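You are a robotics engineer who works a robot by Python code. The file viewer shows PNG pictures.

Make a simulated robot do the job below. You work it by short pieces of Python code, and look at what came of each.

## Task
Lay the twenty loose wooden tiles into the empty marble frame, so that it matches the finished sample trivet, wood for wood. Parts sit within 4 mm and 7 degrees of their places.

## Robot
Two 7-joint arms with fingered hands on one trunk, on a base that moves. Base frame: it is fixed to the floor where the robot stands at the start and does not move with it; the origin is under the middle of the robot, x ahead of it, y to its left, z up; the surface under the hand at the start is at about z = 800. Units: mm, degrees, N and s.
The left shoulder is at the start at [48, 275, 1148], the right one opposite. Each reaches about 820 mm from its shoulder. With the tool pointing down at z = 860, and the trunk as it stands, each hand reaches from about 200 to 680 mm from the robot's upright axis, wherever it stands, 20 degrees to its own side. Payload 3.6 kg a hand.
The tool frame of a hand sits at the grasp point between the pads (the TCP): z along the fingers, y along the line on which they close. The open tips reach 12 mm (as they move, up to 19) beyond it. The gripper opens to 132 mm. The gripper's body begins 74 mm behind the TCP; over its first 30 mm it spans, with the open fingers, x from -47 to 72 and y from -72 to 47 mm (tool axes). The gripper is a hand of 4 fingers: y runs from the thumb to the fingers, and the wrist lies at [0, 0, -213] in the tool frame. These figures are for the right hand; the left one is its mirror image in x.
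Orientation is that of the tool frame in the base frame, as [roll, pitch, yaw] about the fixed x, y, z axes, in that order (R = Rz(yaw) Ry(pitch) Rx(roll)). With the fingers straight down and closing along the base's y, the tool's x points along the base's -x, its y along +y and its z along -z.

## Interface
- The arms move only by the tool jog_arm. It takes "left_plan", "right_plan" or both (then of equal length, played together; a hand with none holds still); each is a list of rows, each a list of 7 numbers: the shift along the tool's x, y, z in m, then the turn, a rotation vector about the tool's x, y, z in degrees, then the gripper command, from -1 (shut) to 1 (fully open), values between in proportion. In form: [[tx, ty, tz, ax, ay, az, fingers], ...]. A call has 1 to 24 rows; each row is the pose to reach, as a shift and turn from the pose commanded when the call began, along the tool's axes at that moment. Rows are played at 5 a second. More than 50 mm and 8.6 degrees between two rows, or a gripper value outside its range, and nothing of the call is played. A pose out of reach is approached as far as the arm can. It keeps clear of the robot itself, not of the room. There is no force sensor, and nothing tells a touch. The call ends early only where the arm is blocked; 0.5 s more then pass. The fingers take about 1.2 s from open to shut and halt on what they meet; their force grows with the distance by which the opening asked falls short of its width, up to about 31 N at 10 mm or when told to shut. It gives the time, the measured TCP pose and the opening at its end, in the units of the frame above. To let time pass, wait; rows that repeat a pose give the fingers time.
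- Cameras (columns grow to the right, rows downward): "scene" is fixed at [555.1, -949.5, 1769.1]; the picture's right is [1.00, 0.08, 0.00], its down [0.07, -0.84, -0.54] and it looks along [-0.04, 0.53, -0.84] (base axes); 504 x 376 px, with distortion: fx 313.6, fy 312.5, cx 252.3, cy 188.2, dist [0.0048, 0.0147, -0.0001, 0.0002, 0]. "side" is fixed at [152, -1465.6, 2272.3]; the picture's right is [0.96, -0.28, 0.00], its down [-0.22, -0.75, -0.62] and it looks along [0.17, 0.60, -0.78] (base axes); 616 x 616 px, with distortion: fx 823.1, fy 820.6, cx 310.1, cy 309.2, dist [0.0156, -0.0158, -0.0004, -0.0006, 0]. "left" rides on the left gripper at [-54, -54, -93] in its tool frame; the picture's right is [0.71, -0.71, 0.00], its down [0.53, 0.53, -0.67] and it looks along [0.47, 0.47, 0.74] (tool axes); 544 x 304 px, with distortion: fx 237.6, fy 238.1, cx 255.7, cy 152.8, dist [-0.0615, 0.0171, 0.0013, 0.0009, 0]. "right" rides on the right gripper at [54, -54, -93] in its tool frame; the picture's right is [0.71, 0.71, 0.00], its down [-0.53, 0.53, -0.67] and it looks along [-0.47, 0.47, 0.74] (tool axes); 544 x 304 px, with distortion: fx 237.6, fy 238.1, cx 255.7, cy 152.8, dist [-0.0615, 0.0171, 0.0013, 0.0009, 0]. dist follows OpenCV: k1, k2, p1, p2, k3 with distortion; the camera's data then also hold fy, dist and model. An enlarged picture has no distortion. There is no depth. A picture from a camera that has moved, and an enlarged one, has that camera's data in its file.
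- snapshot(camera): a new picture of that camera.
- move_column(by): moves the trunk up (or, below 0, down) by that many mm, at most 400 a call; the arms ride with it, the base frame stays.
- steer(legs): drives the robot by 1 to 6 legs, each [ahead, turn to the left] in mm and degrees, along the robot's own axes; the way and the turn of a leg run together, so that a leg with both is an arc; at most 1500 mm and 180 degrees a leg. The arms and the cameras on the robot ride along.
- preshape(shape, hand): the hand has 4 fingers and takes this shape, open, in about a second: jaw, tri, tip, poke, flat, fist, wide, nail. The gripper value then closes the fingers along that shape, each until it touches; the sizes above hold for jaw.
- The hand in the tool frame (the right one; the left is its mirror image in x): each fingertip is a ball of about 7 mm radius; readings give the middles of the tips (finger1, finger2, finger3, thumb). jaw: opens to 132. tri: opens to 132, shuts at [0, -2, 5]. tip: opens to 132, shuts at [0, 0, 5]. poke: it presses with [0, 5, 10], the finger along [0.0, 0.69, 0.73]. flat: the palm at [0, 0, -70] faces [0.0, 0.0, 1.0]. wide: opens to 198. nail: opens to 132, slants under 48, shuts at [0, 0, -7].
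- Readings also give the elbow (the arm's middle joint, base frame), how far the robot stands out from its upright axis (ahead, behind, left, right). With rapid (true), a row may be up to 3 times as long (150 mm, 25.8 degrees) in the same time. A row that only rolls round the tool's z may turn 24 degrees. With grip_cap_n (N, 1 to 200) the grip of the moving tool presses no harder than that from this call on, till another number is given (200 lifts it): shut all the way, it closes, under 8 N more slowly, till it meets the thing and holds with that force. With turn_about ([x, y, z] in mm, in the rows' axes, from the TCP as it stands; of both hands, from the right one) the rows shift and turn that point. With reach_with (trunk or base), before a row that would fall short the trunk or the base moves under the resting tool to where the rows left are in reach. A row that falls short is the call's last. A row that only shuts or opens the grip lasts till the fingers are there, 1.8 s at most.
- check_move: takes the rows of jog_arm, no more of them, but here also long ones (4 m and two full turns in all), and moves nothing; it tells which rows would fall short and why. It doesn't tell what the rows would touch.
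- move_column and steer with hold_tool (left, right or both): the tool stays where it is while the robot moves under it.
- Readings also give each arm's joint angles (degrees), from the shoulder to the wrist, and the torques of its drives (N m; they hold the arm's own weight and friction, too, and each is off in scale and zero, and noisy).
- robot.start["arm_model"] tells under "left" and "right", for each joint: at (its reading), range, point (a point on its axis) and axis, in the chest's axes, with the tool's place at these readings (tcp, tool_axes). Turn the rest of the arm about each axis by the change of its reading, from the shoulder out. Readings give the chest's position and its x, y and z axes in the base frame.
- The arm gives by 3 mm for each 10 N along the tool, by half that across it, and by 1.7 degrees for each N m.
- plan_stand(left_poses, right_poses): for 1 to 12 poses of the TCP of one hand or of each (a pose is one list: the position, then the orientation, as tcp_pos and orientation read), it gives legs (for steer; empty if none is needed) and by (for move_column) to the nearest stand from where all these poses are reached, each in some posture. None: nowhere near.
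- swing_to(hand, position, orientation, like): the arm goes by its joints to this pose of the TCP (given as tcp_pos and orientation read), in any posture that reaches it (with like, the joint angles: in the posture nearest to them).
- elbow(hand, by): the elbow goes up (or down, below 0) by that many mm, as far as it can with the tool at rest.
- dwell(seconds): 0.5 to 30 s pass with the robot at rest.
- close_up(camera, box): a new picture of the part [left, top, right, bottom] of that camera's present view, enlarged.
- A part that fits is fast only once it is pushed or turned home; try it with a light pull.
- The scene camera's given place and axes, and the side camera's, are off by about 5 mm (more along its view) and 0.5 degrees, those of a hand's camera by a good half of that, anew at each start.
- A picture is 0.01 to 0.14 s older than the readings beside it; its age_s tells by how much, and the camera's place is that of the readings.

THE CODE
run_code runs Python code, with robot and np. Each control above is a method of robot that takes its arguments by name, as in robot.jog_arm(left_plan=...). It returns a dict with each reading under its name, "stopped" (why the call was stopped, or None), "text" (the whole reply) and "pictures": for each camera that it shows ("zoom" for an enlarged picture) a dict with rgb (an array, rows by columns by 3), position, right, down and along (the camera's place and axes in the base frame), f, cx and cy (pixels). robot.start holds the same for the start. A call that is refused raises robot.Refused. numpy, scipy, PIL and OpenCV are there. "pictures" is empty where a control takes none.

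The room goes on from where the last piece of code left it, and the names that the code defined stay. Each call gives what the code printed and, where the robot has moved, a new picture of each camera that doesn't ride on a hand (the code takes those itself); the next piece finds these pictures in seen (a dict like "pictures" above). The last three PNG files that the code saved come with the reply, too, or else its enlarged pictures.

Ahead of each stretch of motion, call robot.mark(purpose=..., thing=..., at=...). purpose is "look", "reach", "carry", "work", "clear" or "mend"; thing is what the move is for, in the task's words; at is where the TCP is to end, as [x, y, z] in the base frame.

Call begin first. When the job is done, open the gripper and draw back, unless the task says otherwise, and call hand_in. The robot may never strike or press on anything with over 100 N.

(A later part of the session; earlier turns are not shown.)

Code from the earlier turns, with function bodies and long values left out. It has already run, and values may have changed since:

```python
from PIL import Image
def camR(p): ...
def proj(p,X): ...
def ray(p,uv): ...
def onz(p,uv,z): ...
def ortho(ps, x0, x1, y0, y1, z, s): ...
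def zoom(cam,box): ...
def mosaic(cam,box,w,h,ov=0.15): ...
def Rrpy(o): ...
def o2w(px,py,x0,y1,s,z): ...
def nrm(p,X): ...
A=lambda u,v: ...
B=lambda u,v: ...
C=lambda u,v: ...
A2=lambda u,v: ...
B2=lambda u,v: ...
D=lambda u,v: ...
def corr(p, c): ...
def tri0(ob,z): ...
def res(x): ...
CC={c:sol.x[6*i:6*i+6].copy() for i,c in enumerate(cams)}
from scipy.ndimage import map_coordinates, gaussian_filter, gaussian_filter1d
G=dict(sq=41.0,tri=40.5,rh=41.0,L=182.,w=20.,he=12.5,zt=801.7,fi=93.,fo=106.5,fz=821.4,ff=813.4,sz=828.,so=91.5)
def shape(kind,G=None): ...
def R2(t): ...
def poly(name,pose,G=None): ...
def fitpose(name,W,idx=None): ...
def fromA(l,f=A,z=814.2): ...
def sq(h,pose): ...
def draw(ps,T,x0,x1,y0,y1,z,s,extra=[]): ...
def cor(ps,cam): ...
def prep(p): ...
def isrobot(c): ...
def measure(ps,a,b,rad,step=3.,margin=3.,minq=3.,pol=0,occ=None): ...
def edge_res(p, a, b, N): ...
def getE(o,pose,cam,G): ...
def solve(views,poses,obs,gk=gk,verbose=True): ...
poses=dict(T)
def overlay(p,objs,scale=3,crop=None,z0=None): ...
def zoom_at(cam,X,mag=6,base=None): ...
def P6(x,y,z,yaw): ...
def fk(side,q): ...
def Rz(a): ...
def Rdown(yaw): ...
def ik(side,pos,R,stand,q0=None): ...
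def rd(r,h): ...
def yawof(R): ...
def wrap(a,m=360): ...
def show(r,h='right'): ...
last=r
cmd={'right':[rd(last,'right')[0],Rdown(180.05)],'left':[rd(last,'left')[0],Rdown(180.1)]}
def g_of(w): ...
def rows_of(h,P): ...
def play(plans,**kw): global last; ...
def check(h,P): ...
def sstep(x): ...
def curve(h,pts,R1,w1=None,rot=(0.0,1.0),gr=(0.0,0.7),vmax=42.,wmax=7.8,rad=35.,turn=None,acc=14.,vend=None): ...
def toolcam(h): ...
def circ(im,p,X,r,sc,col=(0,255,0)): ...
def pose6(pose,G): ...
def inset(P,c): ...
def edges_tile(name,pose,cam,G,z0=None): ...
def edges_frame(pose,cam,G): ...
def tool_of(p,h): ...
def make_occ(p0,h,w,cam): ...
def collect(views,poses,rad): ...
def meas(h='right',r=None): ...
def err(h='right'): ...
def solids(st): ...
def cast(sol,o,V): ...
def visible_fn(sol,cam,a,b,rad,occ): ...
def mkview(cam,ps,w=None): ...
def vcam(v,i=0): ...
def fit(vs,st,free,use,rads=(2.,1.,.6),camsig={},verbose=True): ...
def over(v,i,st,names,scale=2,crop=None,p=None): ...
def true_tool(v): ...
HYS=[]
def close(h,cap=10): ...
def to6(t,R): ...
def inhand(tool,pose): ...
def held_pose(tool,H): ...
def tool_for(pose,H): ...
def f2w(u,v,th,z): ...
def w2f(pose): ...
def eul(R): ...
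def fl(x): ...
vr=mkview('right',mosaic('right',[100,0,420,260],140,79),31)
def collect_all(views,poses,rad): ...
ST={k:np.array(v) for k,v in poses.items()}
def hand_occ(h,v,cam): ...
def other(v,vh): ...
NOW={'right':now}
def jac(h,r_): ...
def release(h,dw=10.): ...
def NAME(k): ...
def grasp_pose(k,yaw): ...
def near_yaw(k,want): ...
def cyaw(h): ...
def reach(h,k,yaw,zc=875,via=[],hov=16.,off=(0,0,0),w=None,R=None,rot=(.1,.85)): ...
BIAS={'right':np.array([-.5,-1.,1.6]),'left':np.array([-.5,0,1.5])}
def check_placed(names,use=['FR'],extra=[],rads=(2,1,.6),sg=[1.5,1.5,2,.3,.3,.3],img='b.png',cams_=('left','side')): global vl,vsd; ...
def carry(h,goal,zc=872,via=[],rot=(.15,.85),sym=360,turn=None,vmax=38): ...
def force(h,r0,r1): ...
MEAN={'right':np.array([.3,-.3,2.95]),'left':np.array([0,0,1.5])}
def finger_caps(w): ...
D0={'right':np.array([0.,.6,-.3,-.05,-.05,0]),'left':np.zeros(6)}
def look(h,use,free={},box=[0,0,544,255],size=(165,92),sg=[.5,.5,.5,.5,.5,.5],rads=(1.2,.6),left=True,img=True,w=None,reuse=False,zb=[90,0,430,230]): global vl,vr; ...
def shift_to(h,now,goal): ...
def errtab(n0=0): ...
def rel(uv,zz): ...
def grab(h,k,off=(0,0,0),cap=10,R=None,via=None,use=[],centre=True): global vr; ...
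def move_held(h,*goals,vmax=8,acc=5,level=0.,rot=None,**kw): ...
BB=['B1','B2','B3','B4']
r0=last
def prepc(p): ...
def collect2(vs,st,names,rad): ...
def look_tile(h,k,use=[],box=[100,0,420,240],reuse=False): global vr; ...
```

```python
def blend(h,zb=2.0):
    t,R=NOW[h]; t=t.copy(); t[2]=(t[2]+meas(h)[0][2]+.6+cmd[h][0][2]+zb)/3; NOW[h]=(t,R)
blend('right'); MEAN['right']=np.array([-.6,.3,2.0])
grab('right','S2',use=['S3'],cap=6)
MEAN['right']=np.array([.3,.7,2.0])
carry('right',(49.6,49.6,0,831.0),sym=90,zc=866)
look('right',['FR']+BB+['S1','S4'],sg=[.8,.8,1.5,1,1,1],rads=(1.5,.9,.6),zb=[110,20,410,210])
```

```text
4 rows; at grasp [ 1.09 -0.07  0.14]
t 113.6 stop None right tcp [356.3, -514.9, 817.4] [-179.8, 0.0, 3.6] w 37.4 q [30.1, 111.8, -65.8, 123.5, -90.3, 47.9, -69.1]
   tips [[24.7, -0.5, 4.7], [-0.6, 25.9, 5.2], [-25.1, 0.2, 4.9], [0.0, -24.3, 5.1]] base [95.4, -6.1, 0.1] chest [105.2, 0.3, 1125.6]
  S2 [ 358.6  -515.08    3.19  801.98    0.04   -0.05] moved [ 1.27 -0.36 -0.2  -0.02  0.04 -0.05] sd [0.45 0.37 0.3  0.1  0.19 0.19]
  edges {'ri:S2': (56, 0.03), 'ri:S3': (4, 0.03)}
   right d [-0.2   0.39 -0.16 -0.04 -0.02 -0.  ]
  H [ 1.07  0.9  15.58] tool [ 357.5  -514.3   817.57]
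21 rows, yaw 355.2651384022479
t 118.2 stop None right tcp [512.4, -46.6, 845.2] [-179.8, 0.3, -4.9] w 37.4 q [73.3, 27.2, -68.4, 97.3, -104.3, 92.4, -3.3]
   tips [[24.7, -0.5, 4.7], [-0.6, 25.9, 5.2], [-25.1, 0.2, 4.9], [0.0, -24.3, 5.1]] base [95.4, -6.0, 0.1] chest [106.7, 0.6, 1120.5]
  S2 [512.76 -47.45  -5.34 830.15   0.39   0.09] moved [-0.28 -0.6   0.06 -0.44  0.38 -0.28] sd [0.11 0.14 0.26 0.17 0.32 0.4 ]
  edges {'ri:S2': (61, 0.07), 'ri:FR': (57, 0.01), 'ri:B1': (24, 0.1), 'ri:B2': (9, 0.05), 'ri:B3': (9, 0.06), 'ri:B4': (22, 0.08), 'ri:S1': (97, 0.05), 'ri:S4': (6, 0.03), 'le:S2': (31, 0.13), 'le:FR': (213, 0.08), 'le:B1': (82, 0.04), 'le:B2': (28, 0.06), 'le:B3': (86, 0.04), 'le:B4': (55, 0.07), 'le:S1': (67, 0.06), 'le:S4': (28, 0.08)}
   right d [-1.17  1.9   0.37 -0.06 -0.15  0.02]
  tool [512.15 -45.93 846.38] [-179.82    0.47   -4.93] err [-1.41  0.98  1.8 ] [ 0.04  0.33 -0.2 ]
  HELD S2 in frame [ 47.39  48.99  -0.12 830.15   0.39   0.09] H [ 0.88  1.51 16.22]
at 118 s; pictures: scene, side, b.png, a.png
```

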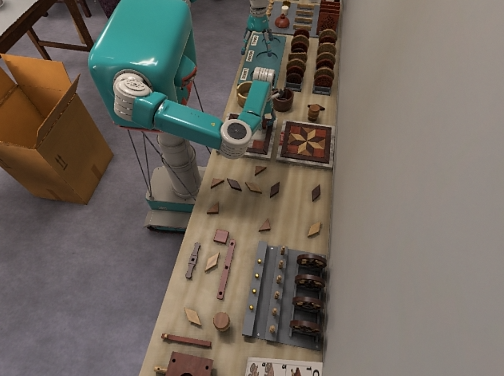

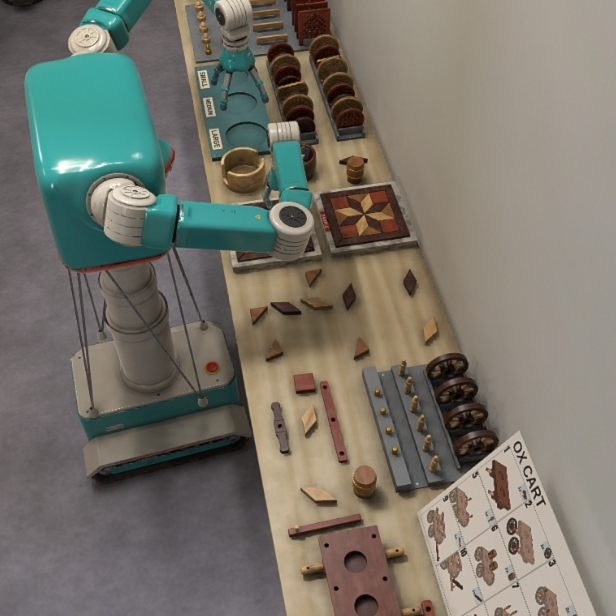

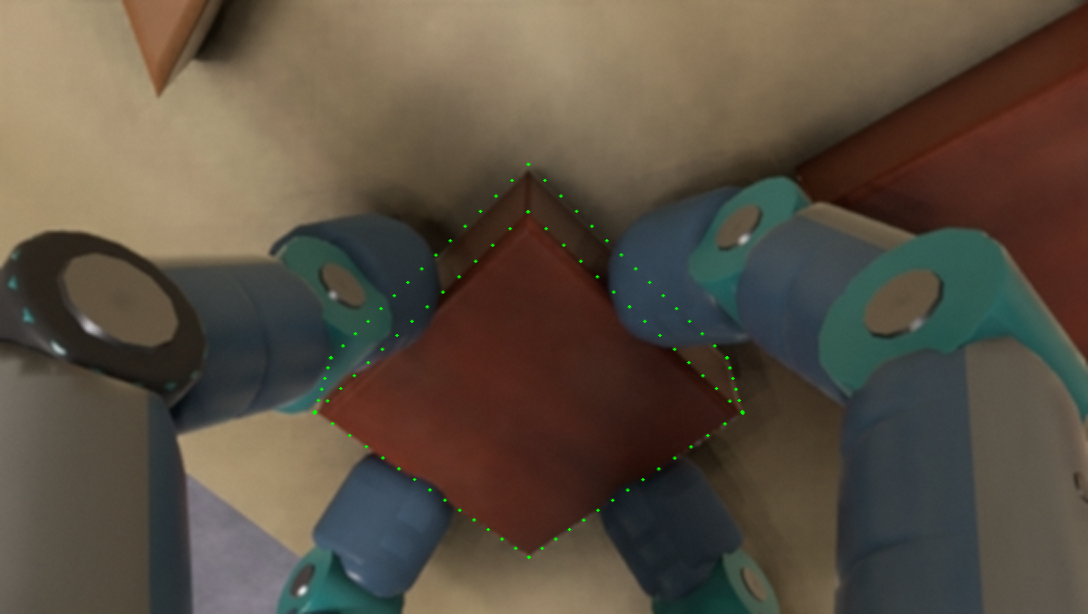

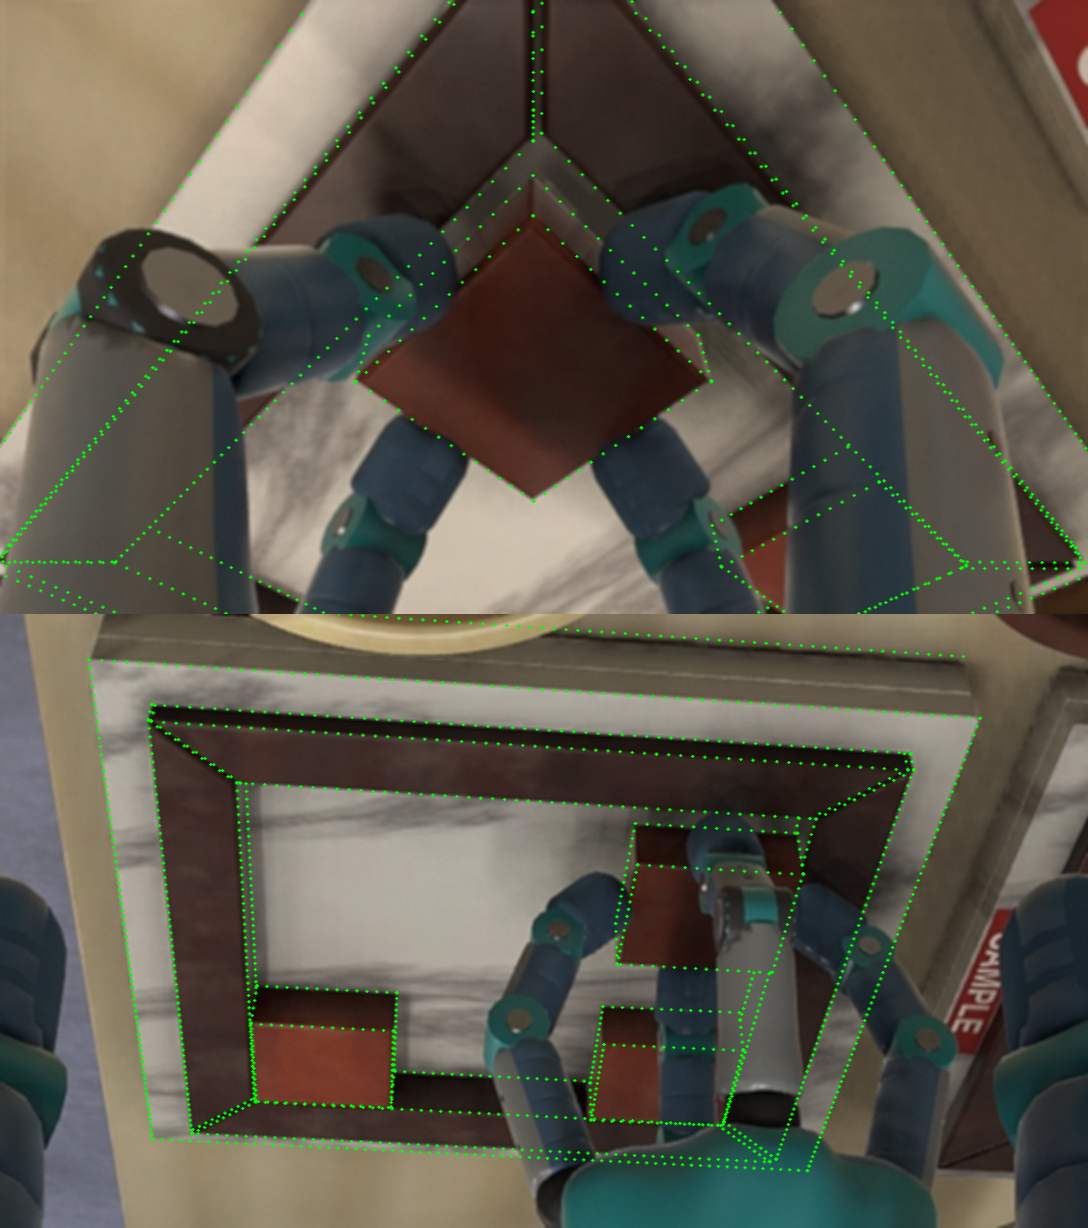

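```python
r0=last
r=move_held('right',(49.6,49.8,0,825.5),(52.3,52.3,0,824.3),vmax=2.5,acc=2,grip_cap_n=4)
print('F',force('right',r0,last))
look('right',['FR']+BB+['S1','S4'],sg=[.6,.6,1,1,1,1],rads=(.9,.6),zb=[110,20,410,210])
```

```text
4 rows; w 36.9 tips [[24.7, -0.5, 4.7], [-0.6, 25.9, 5.2], [-25.1, 0.2, 4.9], [0.0, -24.3, 5.1]]
F [ 2.94  0.73 -0.52]
  S2 [517.62 -45.2   -4.88 824.48   0.2    0.81] moved [-0.42  0.26  0.36  0.04 -0.23  0.7 ] sd [0.11 0.14 0.29 0.17 0.34 0.43]
  edges {'ri:S2': (43, 0.05), 'ri:FR': (43, 0.03), 'ri:B1': (13, 0.08), 'ri:B2': (8, 0.28), 'ri:B3': (17, 0.13), 'ri:B4': (12, 0.08), 'ri:S1': (79, 0.06), 'ri:S4': (3, 0.01), 'le:S2': (31, 0.11), 'le:FR': (211, 0.09), 'le:B1': (82, 0.04), 'le:B2': (18, 0.07), 'le:B3': (84, 0.04), 'le:B4': (57, 0.05), 'le:S1': (68, 0.06), 'le:S4': (17, 0.03)}
   right d [-0.55  1.43  0.5  -0.02 -0.06 -0.  ]
  tool [517.41 -43.95 840.74] [-179.78    0.49   -4.84] err [-0.9   0.04  2.02] [ 0.09  0.34 -0.23]
  HELD S2 in frame [ 52.02  51.68   0.33 824.48   0.2    0.81] H [ 0.45  1.29 16.25]
at 119 s; pictures: scene, side, a.png
```

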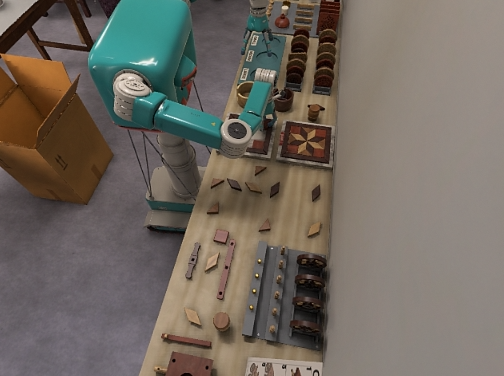

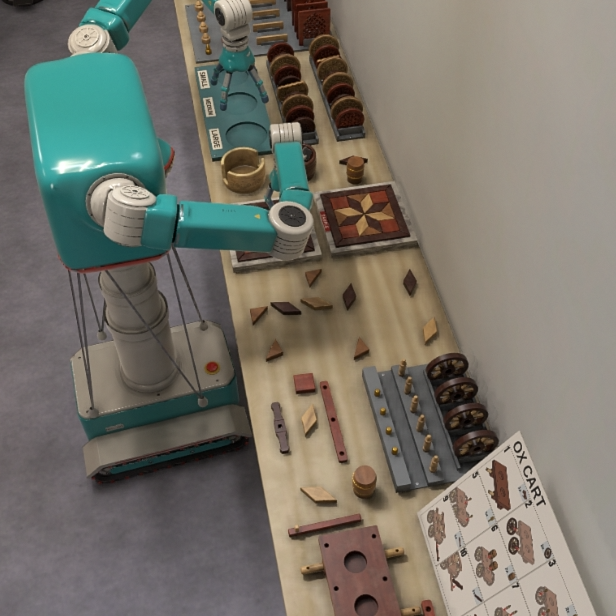

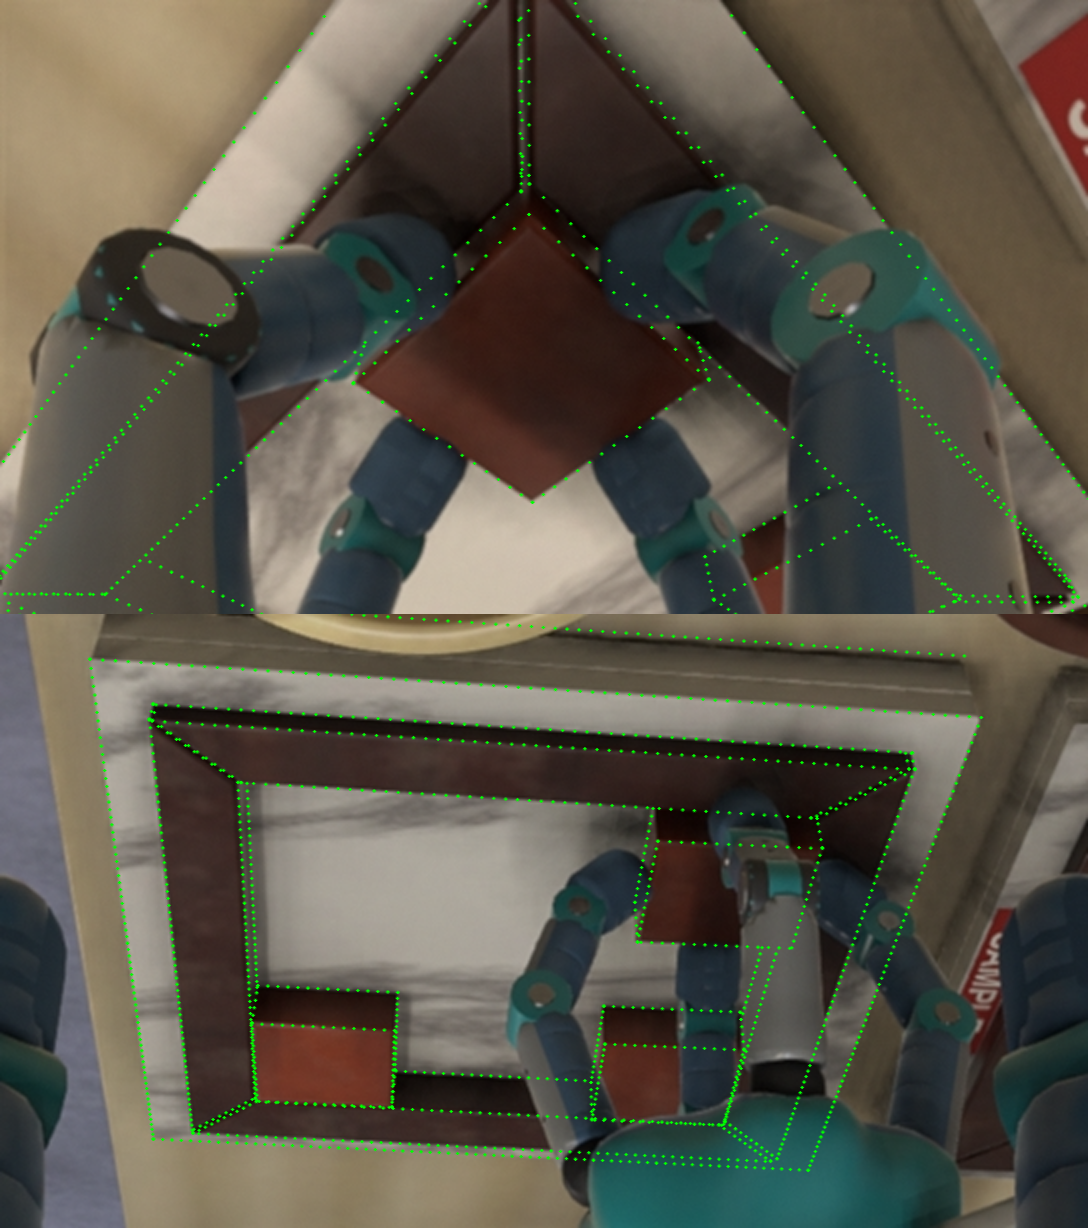

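```python
release('right',dw=10)
CC['right']=CC['right']+[-.9,.7,0,-.06,-.05,0]; D0['right']=np.array([0.,.4,.1,0,0,0]); HYS0=list(HYS); HYS.clear()
MEAN['right']=np.array([-.3,.3,2.2]); BIAS['right']=MEAN['right'].copy()
sy=np.r_[R2(-8.8)@[0,1],0]
reach('right','S3',near_yaw('S3',355),w=53,zc=865,hov=17,off=3.3*sy)
look_tile('right','S3',['L3'])
z=zoom('right',[90,0,430,230]); Image.fromarray(ortho([corr(z,CC['right']+vr['d'])]+[vcam(vr,i) for i in range(len(vr['ps']))],380,490,-590,-490,812,8)).save('c.png')
check_placed(['S2','B2','B3'],use=['FR','B1','B4','S1','S4'],cams_=('left','side'),sg=[1,1,1,.2,.2,.2],rads=(2,.9,.6))
```

```text
18 rows
t 124.6 stop None right tcp [418.5, -535.2, 833.0] [-180.0, 0.2, -8.7] w 50.8 q [34.8, 104.8, -59.8, 111.3, -84.5, 59.3, -63.4]
   tips [[33.4, -1.1, 4.9], [0.1, 33.2, 4.9], [-33.2, -0.4, 6.1], [0.2, -32.7, 6.7]] base [95.4, -6.0, 0.1] chest [106.4, 0.5, 1120.5]
  S3 [ 417.7  -538.79   -8.59] moved [0.72 0.37 0.17] sd [0.27 0.26 0.25]
  edges {'ri:S3': (85, 0.05), 'ri:L3': (24, 0.1)}
   right d [-0.56  0.11  0.6   0.01 -0.05  0.01]
  tool [ 418.73 -534.24  833.92] [-179.98    0.22   -8.6 ] err [0.95 1.96 1.32]
  S2 [516.57 -45.26  -4.92 814.59   0.03  -0.02] moved [-1.05 -0.06 -0.04  0.07  0.03 -0.02] sd [0.13 0.08 0.31 0.07 0.16 0.17]
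  B2 [543.61 -98.51  84.77 814.69  -0.19  -0.53] moved [ 0.    0.18  0.    0.07 -0.   -0.04] sd [0.06 0.21 0.04 0.1  0.11 0.19]
  B3 [468.11  -9.62 174.66 814.78   0.12  -0.07] moved [-0.06 -0.1  -0.07  0.07 -0.05 -0.07] sd [0.16 0.06 0.06 0.05 0.17 0.06]
  edges {'le:S2': (43, 0.06), 'le:B2': (84, 0.03), 'le:B3': (88, 0.02), 'le:FR': (255, 0.06), 'le:B1': (82, 0.04), 'le:B4': (101, 0.06), 'le:S1': (67, 0.05), 'le:S4': (71, 0.06), 'si:S2': (63, 0.05), 'si:B2': (80, 0.03), 'si:B3': (102, 0.04), 'si:FR': (207, 0.04), 'si:B1': (55, 0.07), 'si:B4': (91, 0.07), 'si:S1': (55, 0.11), 'si:S4': (43, 0.2)}
  PLACED S2 [ 50.99  51.53   0.29 814.59   0.03  -0.02]
  PLACED B2 [ 82.75   0.96  89.98 814.69  -0.19  -0.53]
  PLACED B3 [ -0.51  82.61 179.87 814.78   0.12  -0.07]
at 125 s; pictures: scene, side, a.png, c.png, b.png
```

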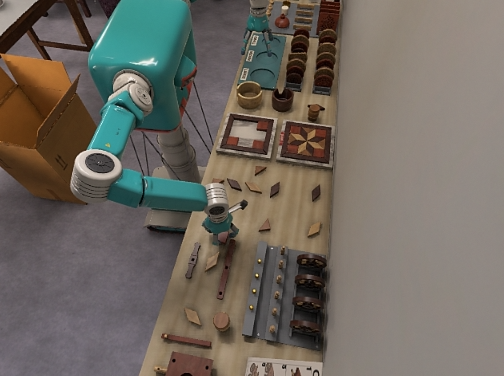

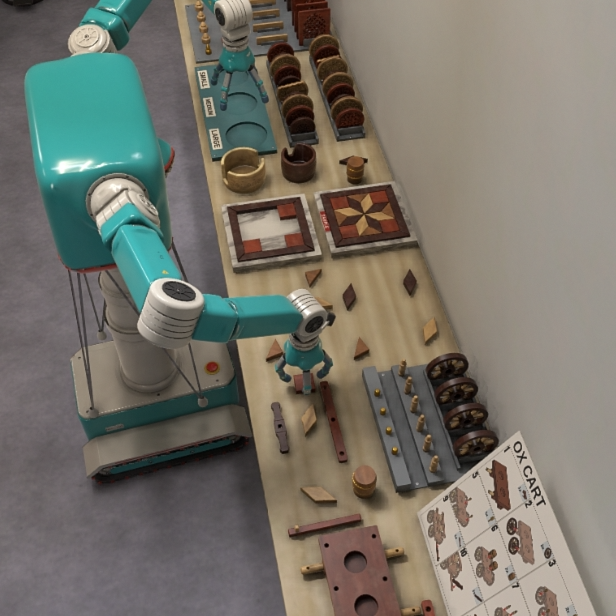

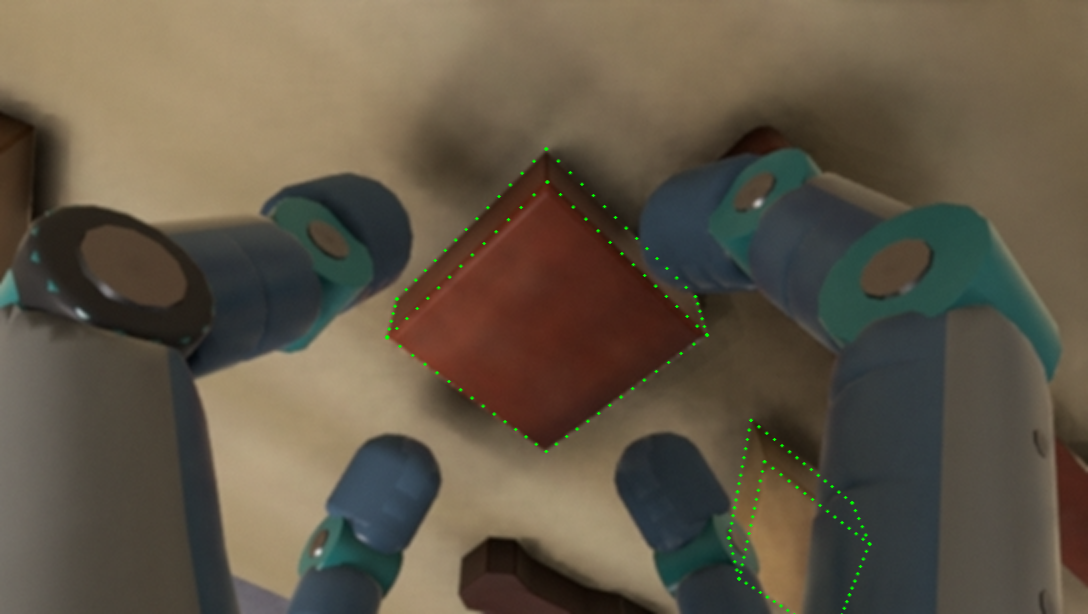

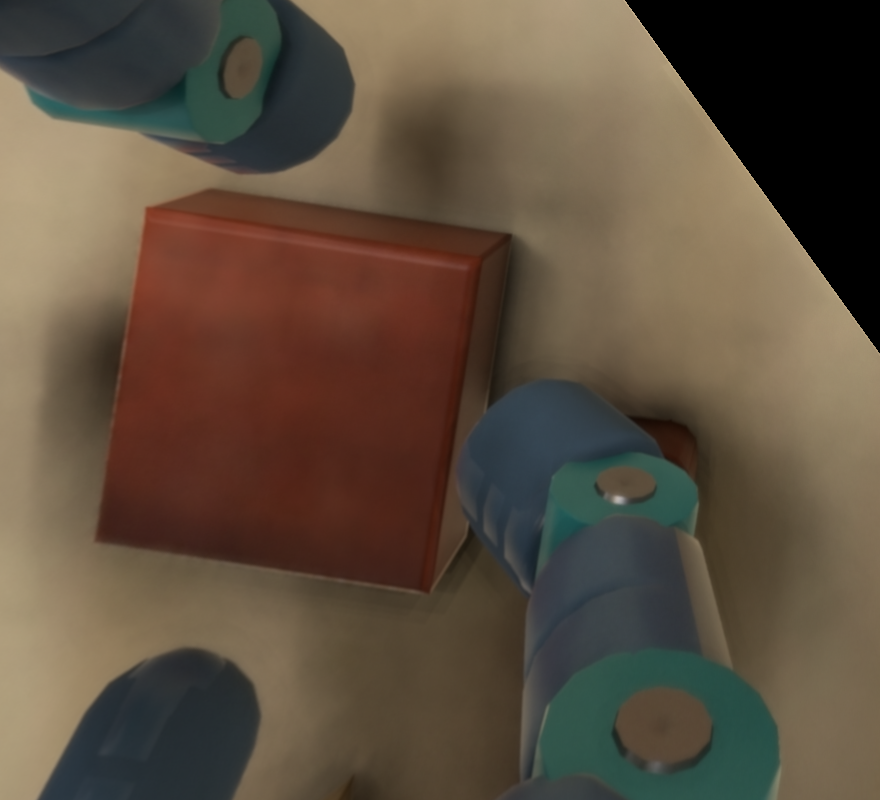

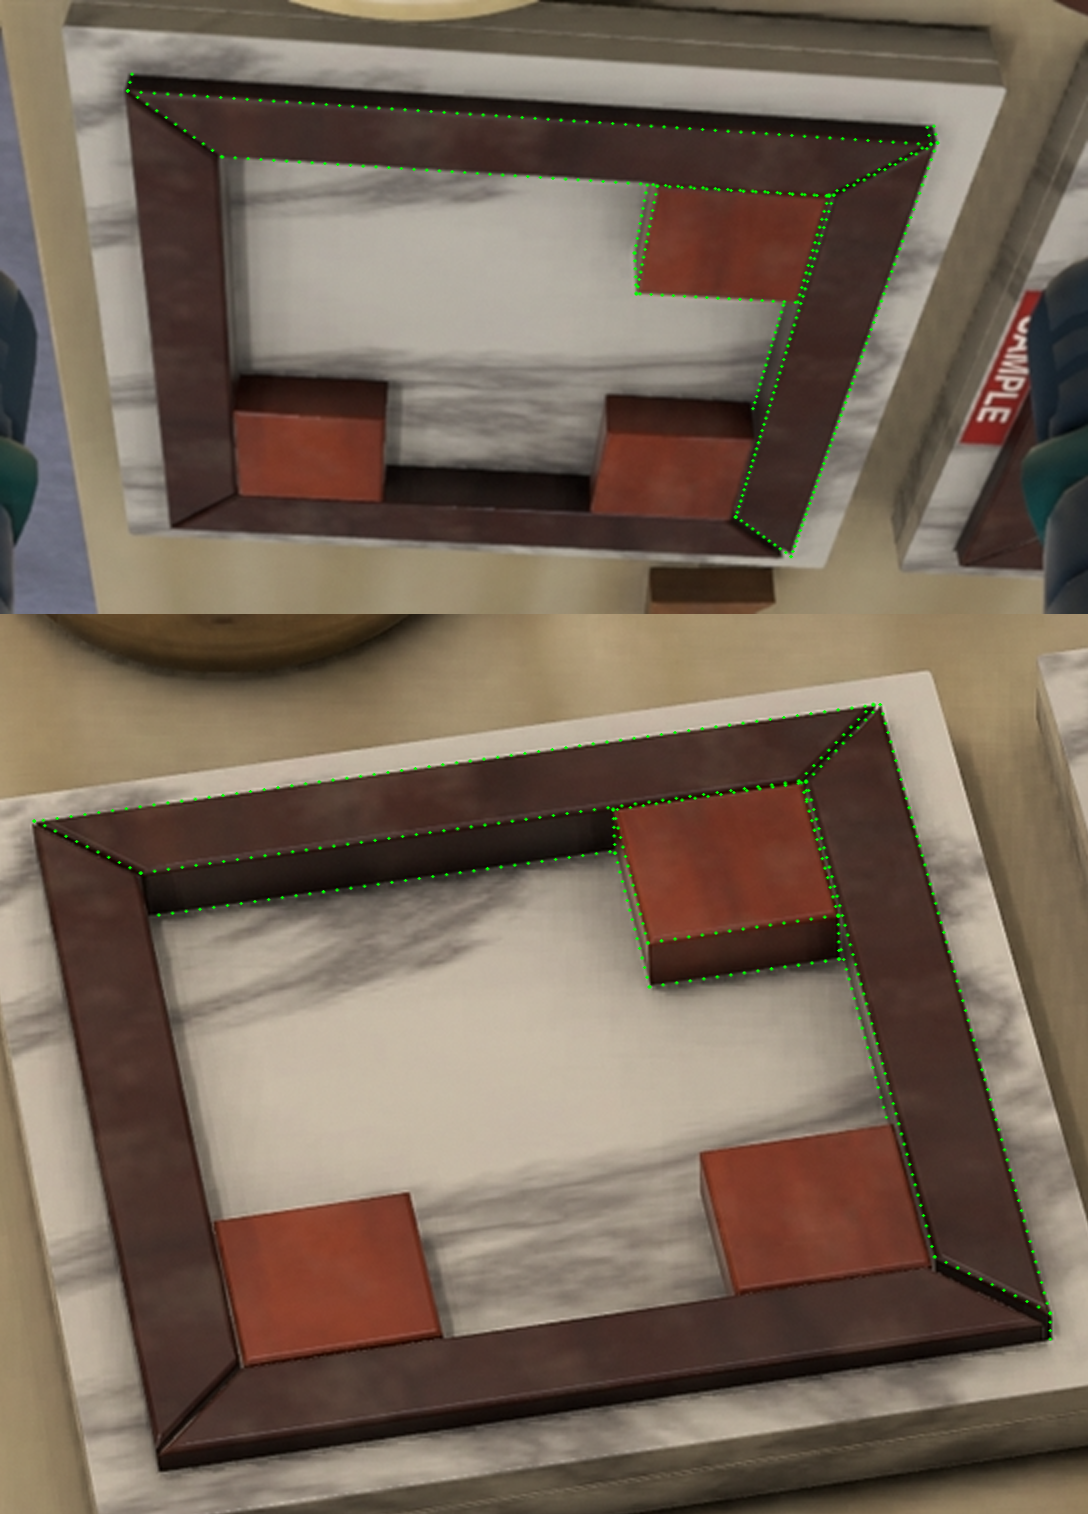

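```python
blend('right',1.9); MEAN['right']=np.array([.3,.8,2.0])
grab('right','S3',off=4.1*sy,use=['L3'],cap=6)
MEAN['right']=np.array([0.,.8,2.0]); BIAS['right']=MEAN['right'].copy()
carry('right',(-49.8,49.8,0,831.0),sym=90,zc=866)
look('right',['FR']+BB+['S1','S4','S2'],sg=[.8,.8,1.5,1,1,1],rads=(1.5,.9,.6),zb=[110,20,410,210])
```

```text
4 rows; at grasp [-1.7   0.66 -1.83]
t 126.7 stop None right tcp [417.1, -535.0, 816.3] [-180.0, 0.3, -8.7] w 34.8 q [33.6, 103.3, -60.5, 110.8, -86.4, 57.7, -62.6]
   tips [[27.2, -0.2, 5.7], [0.3, 25.5, 5.1], [-24.0, -0.2, 5.9], [-0.6, -24.0, 5.9]] base [95.4, -6.0, 0.1] chest [106.5, 0.5, 1120.5]
  S3 [ 417.31 -533.96   -9.31  801.99   -0.02    0.07] moved [ 1.   -0.46 -0.72 -0.01 -0.02  0.07] sd [0.45 0.4  0.31 0.1  0.19 0.19]
  edges {'ri:S3': (49, 0.07), 'ri:L3': (3, 0.02)}
   right d [-0.14  0.16 -0.02 -0.   -0.   -0.  ]
  H [ 1.06  0.59 14.55] tool [ 416.43 -533.22  816.55]
22 rows, yaw 355.4744104099076
t 131.6 stop None right tcp [414.8, -38.1, 845.1] [-179.9, 0.4, -4.7] w 34.8 q [70.3, 25.8, -70.0, 115.6, -106.6, 96.5, 15.0]
   tips [[26.5, 0.8, 5.1], [0.3, 25.5, 5.1], [-24.0, -0.2, 5.9], [-0.6, -24.0, 5.9]] base [95.4, -6.0, 0.1] chest [105.4, -0.3, 1120.0]
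  S3 [416.21 -39.03  -5.6  829.82   0.5    0.64] moved [-0.66 -0.5  -0.14 -0.58  0.42  0.49] sd [0.11 0.15 0.23 0.16 0.3  0.35]
  edges {'ri:S3': (50, 0.09), 'ri:FR': (55, 0.05), 'ri:B1': (23, 0.02), 'ri:B2': (15, 0.01), 'ri:B3': (14, 0.27), 'ri:B4': (40, 0.02), 'ri:S1': (3, 0.1), 'ri:S4': (69, 0.05), 'ri:S2': (24, 0.06), 'le:S3': (44, 0.05), 'le:FR': (181, 0.08), 'le:B1': (41, 0.04), 'le:B2': (84, 0.05), 'le:B3': (92, 0.03), 'le:B4': (16, 0.08), 'le:S1': (12, 0.07), 'le:S4': (47, 0.07), 'le:S2': (43, 0.06)}
   right d [ 0.58  0.4   0.44  0.08 -0.01 -0.03]
  tool [415.82 -37.88 844.92] [-179.95    0.34   -4.76] err [0.73 0.08 1.37] [ 0.08  0.11 -0.23]
  HELD S3 in frame [-49.53  48.61  -0.39 829.82   0.5    0.64] H [ 0.57  1.13 15.09]
at 132 s; pictures: scene, side, b.png, a.png
```

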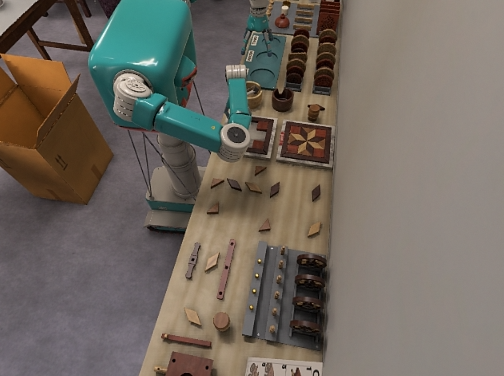

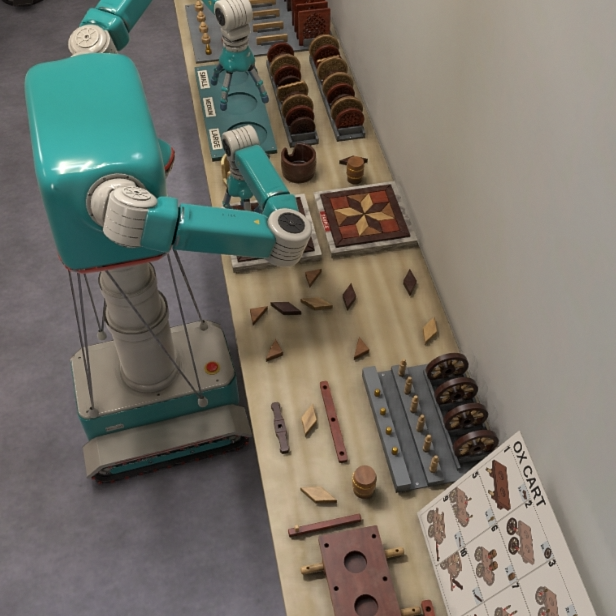

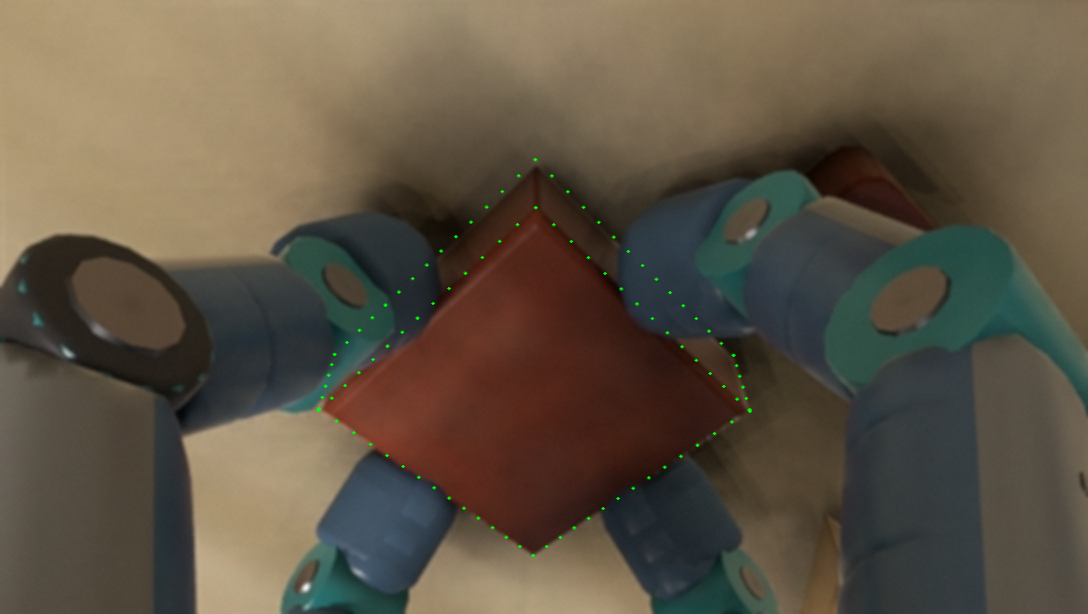

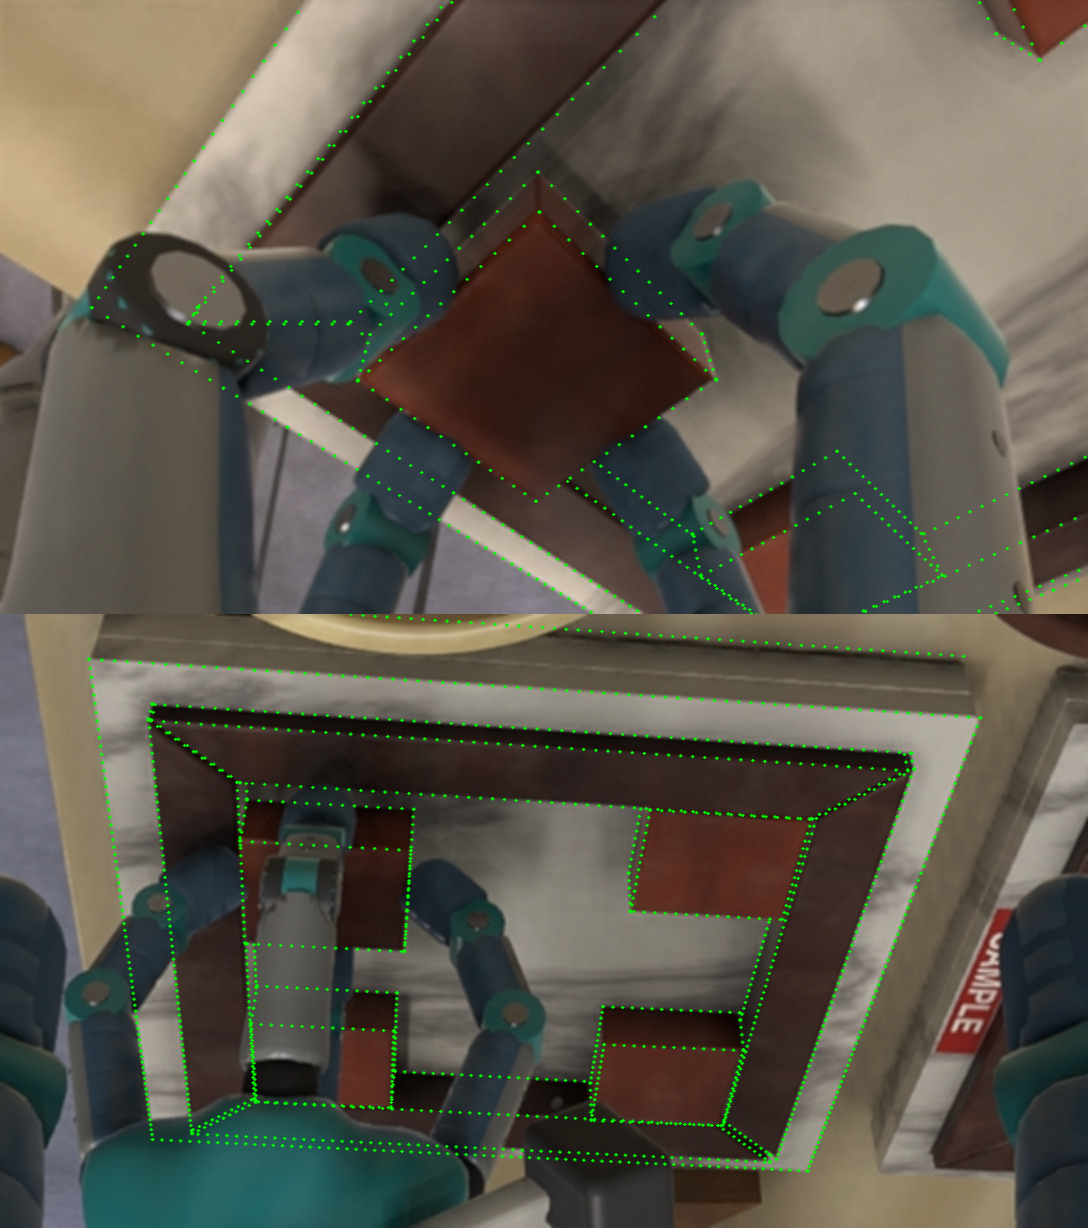

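```python
MEAN['right']=np.array([0.2,.5,1.7]); r0=last
r=move_held('right',(-50.0,49.8,0,826.2),(-52.1,52.0,0,825.2),vmax=2.2,acc=2,grip_cap_n=4)
print('F',force('right',r0,last))
look('right',['FR']+BB+['S1','S4','S2'],sg=[.6,.6,1,1,1,1],rads=(.9,.6),zb=[110,20,410,210])
```

```text
4 rows; w 35.7 tips [[26.5, 0.8, 5.1], [0.1, 27.0, 4.6], [-23.6, -0.7, 4.9], [-0.2, -23.1, 4.5]]
F [-0.24  1.2  -2.19]
  S3 [414.16 -35.52  -5.06 824.82   0.08   0.56] moved [-0.2  -0.21  0.13 -0.   -0.32 -0.21] sd [0.12 0.18 0.24 0.19 0.35 0.37]
  edges {'ri:S3': (52, 0.1), 'ri:FR': (54, 0.05), 'ri:B1': (25, 0.04), 'ri:B2': (11, 0.05), 'ri:B3': (17, 0.35), 'ri:B4': (39, 0.02), 'ri:S4': (70, 0.05), 'ri:S2': (30, 0.07), 'le:S3': (31, 0.08), 'le:FR': (179, 0.08), 'le:B1': (30, 0.05), 'le:B2': (84, 0.05), 'le:B3': (89, 0.02), 'le:B4': (13, 0.09), 'le:S1': (9, 0.06), 'le:S4': (40, 0.07), 'le:S2': (43, 0.07)}
   right d [ 1.5   2.33  0.61 -0.02  0.05  0.01]
  tool [413.82 -34.15 839.82] [179.96   0.4   -4.33] err [0.85 0.31 0.92] [-0.01  0.18 -0.19]
  HELD S3 in frame [-51.88  51.92   0.16 824.82   0.08   0.56] H [ 0.55  1.34 14.99]
at 133 s; pictures: scene, side, a.png
```

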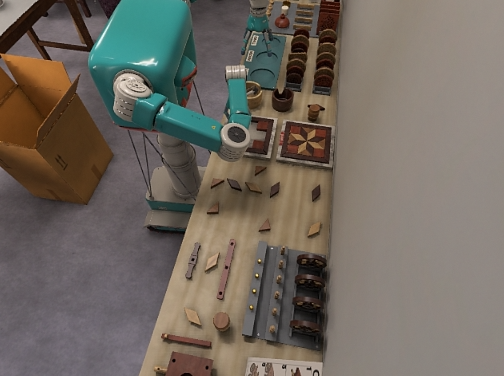

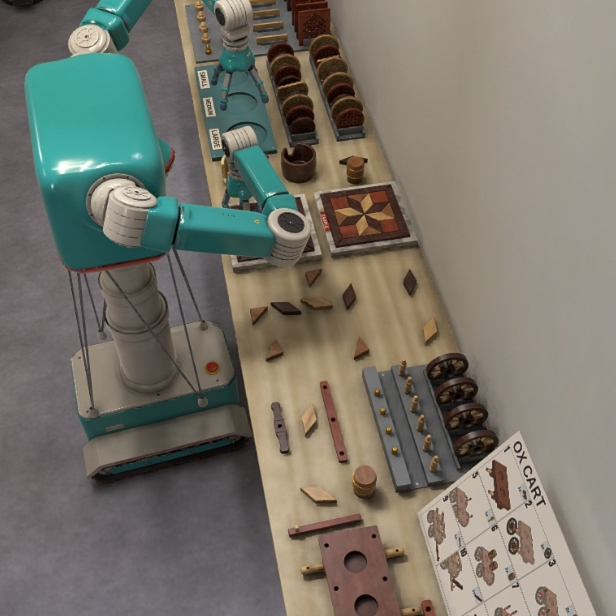

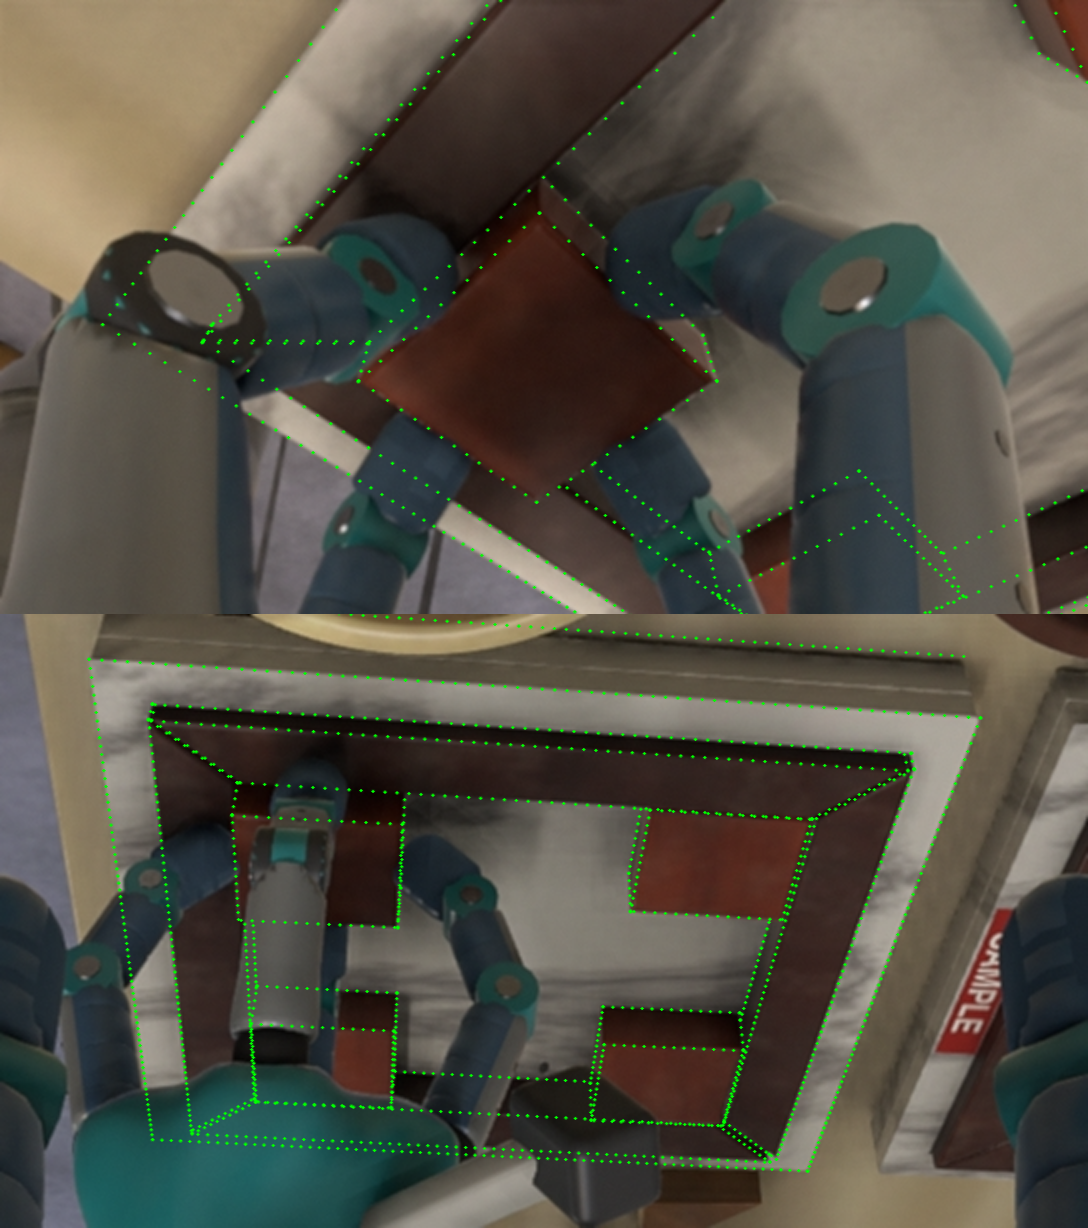

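```python
release('right',dw=10)
BIAS['right']=np.array([0.2,0.,1.7])
reach('right','T1',near_yaw('T1',290),w=41,zc=864,hov=17,rot=(.1,.9))
look_tile('right','T1',['FR','L1'])
SS=['S1','S2','S3','S4']
check_placed(['S3','B1','B3'],use=['FR','B2','B4','S1','S2','S4'],cams_=('left',),sg=[.7,.7,1,.2,.2,.2],rads=(2,.9,.6))
```

```text
16 rows
t 137.6 stop None right tcp [520.8, -256.7, 833.2] [179.7, -0.1, -91.0] w 42.5 q [54.5, 57.4, -54.9, 111.1, -105.1, 92.2, 61.6]
   tips [[27.5, 0.0, 5.1], [0.3, 27.4, 5.3], [-26.6, 0.2, 5.4], [-0.1, -27.4, 4.6]] base [95.4, -6.0, 0.1] chest [105.5, -0.2, 1120.0]
  T1 [ 519.72 -257.4    43.77] moved [ 0.6  -0.37 -0.32] sd [0.22 0.13 0.41]
  edges {'ri:T1': (44, 0.08), 'ri:FR': (51, 0.02), 'ri:L1': (45, 0.09)}
   right d [ 0.84  0.46  0.14  0.02  0.08 -0.02]
  tool [ 521.31 -258.16  834.22] [179.71  -0.17 -90.94] err [ 1.69 -0.41  1.12]
  S3 [414.71 -36.7   -5.79 814.63  -0.02  -0.03] moved [ 0.55 -1.18 -0.73  0.12 -0.02 -0.03] sd [0.17 0.26 0.45 0.19 0.2  0.19]
  B1 [378.93 -83.04 -95.07 814.65  -0.21   0.15] moved [ 0.02  0.3   0.03 -0.01 -0.04  0.02] sd [0.09 0.48 0.07 0.19 0.19 0.2 ]
  B3 [468.16  -9.56 174.74 814.78   0.18  -0.08] moved [ 0.05  0.07  0.08  0.01  0.06 -0.  ] sd [0.21 0.23 0.23 0.18 0.18 0.19]
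  edges {'le:S3': (29, 0.03), 'le:B1': (74, 0.04), 'le:B3': (78, 0.03), 'le:FR': (257, 0.07), 'le:B2': (84, 0.04), 'le:B4': (99, 0.06), 'le:S1': (69, 0.06), 'le:S2': (43, 0.05), 'le:S4': (71, 0.1)}
  PLACED S3 [-51.23  50.79  -0.58 814.63  -0.02  -0.03]
  PLACED B1 [-82.66   1.4  -89.85 814.65  -0.21   0.15]
  PLACED B3 [ -0.47  82.68 179.95 814.78   0.18  -0.08]
at 138 s; pictures: scene, side, a.png, b.png
```

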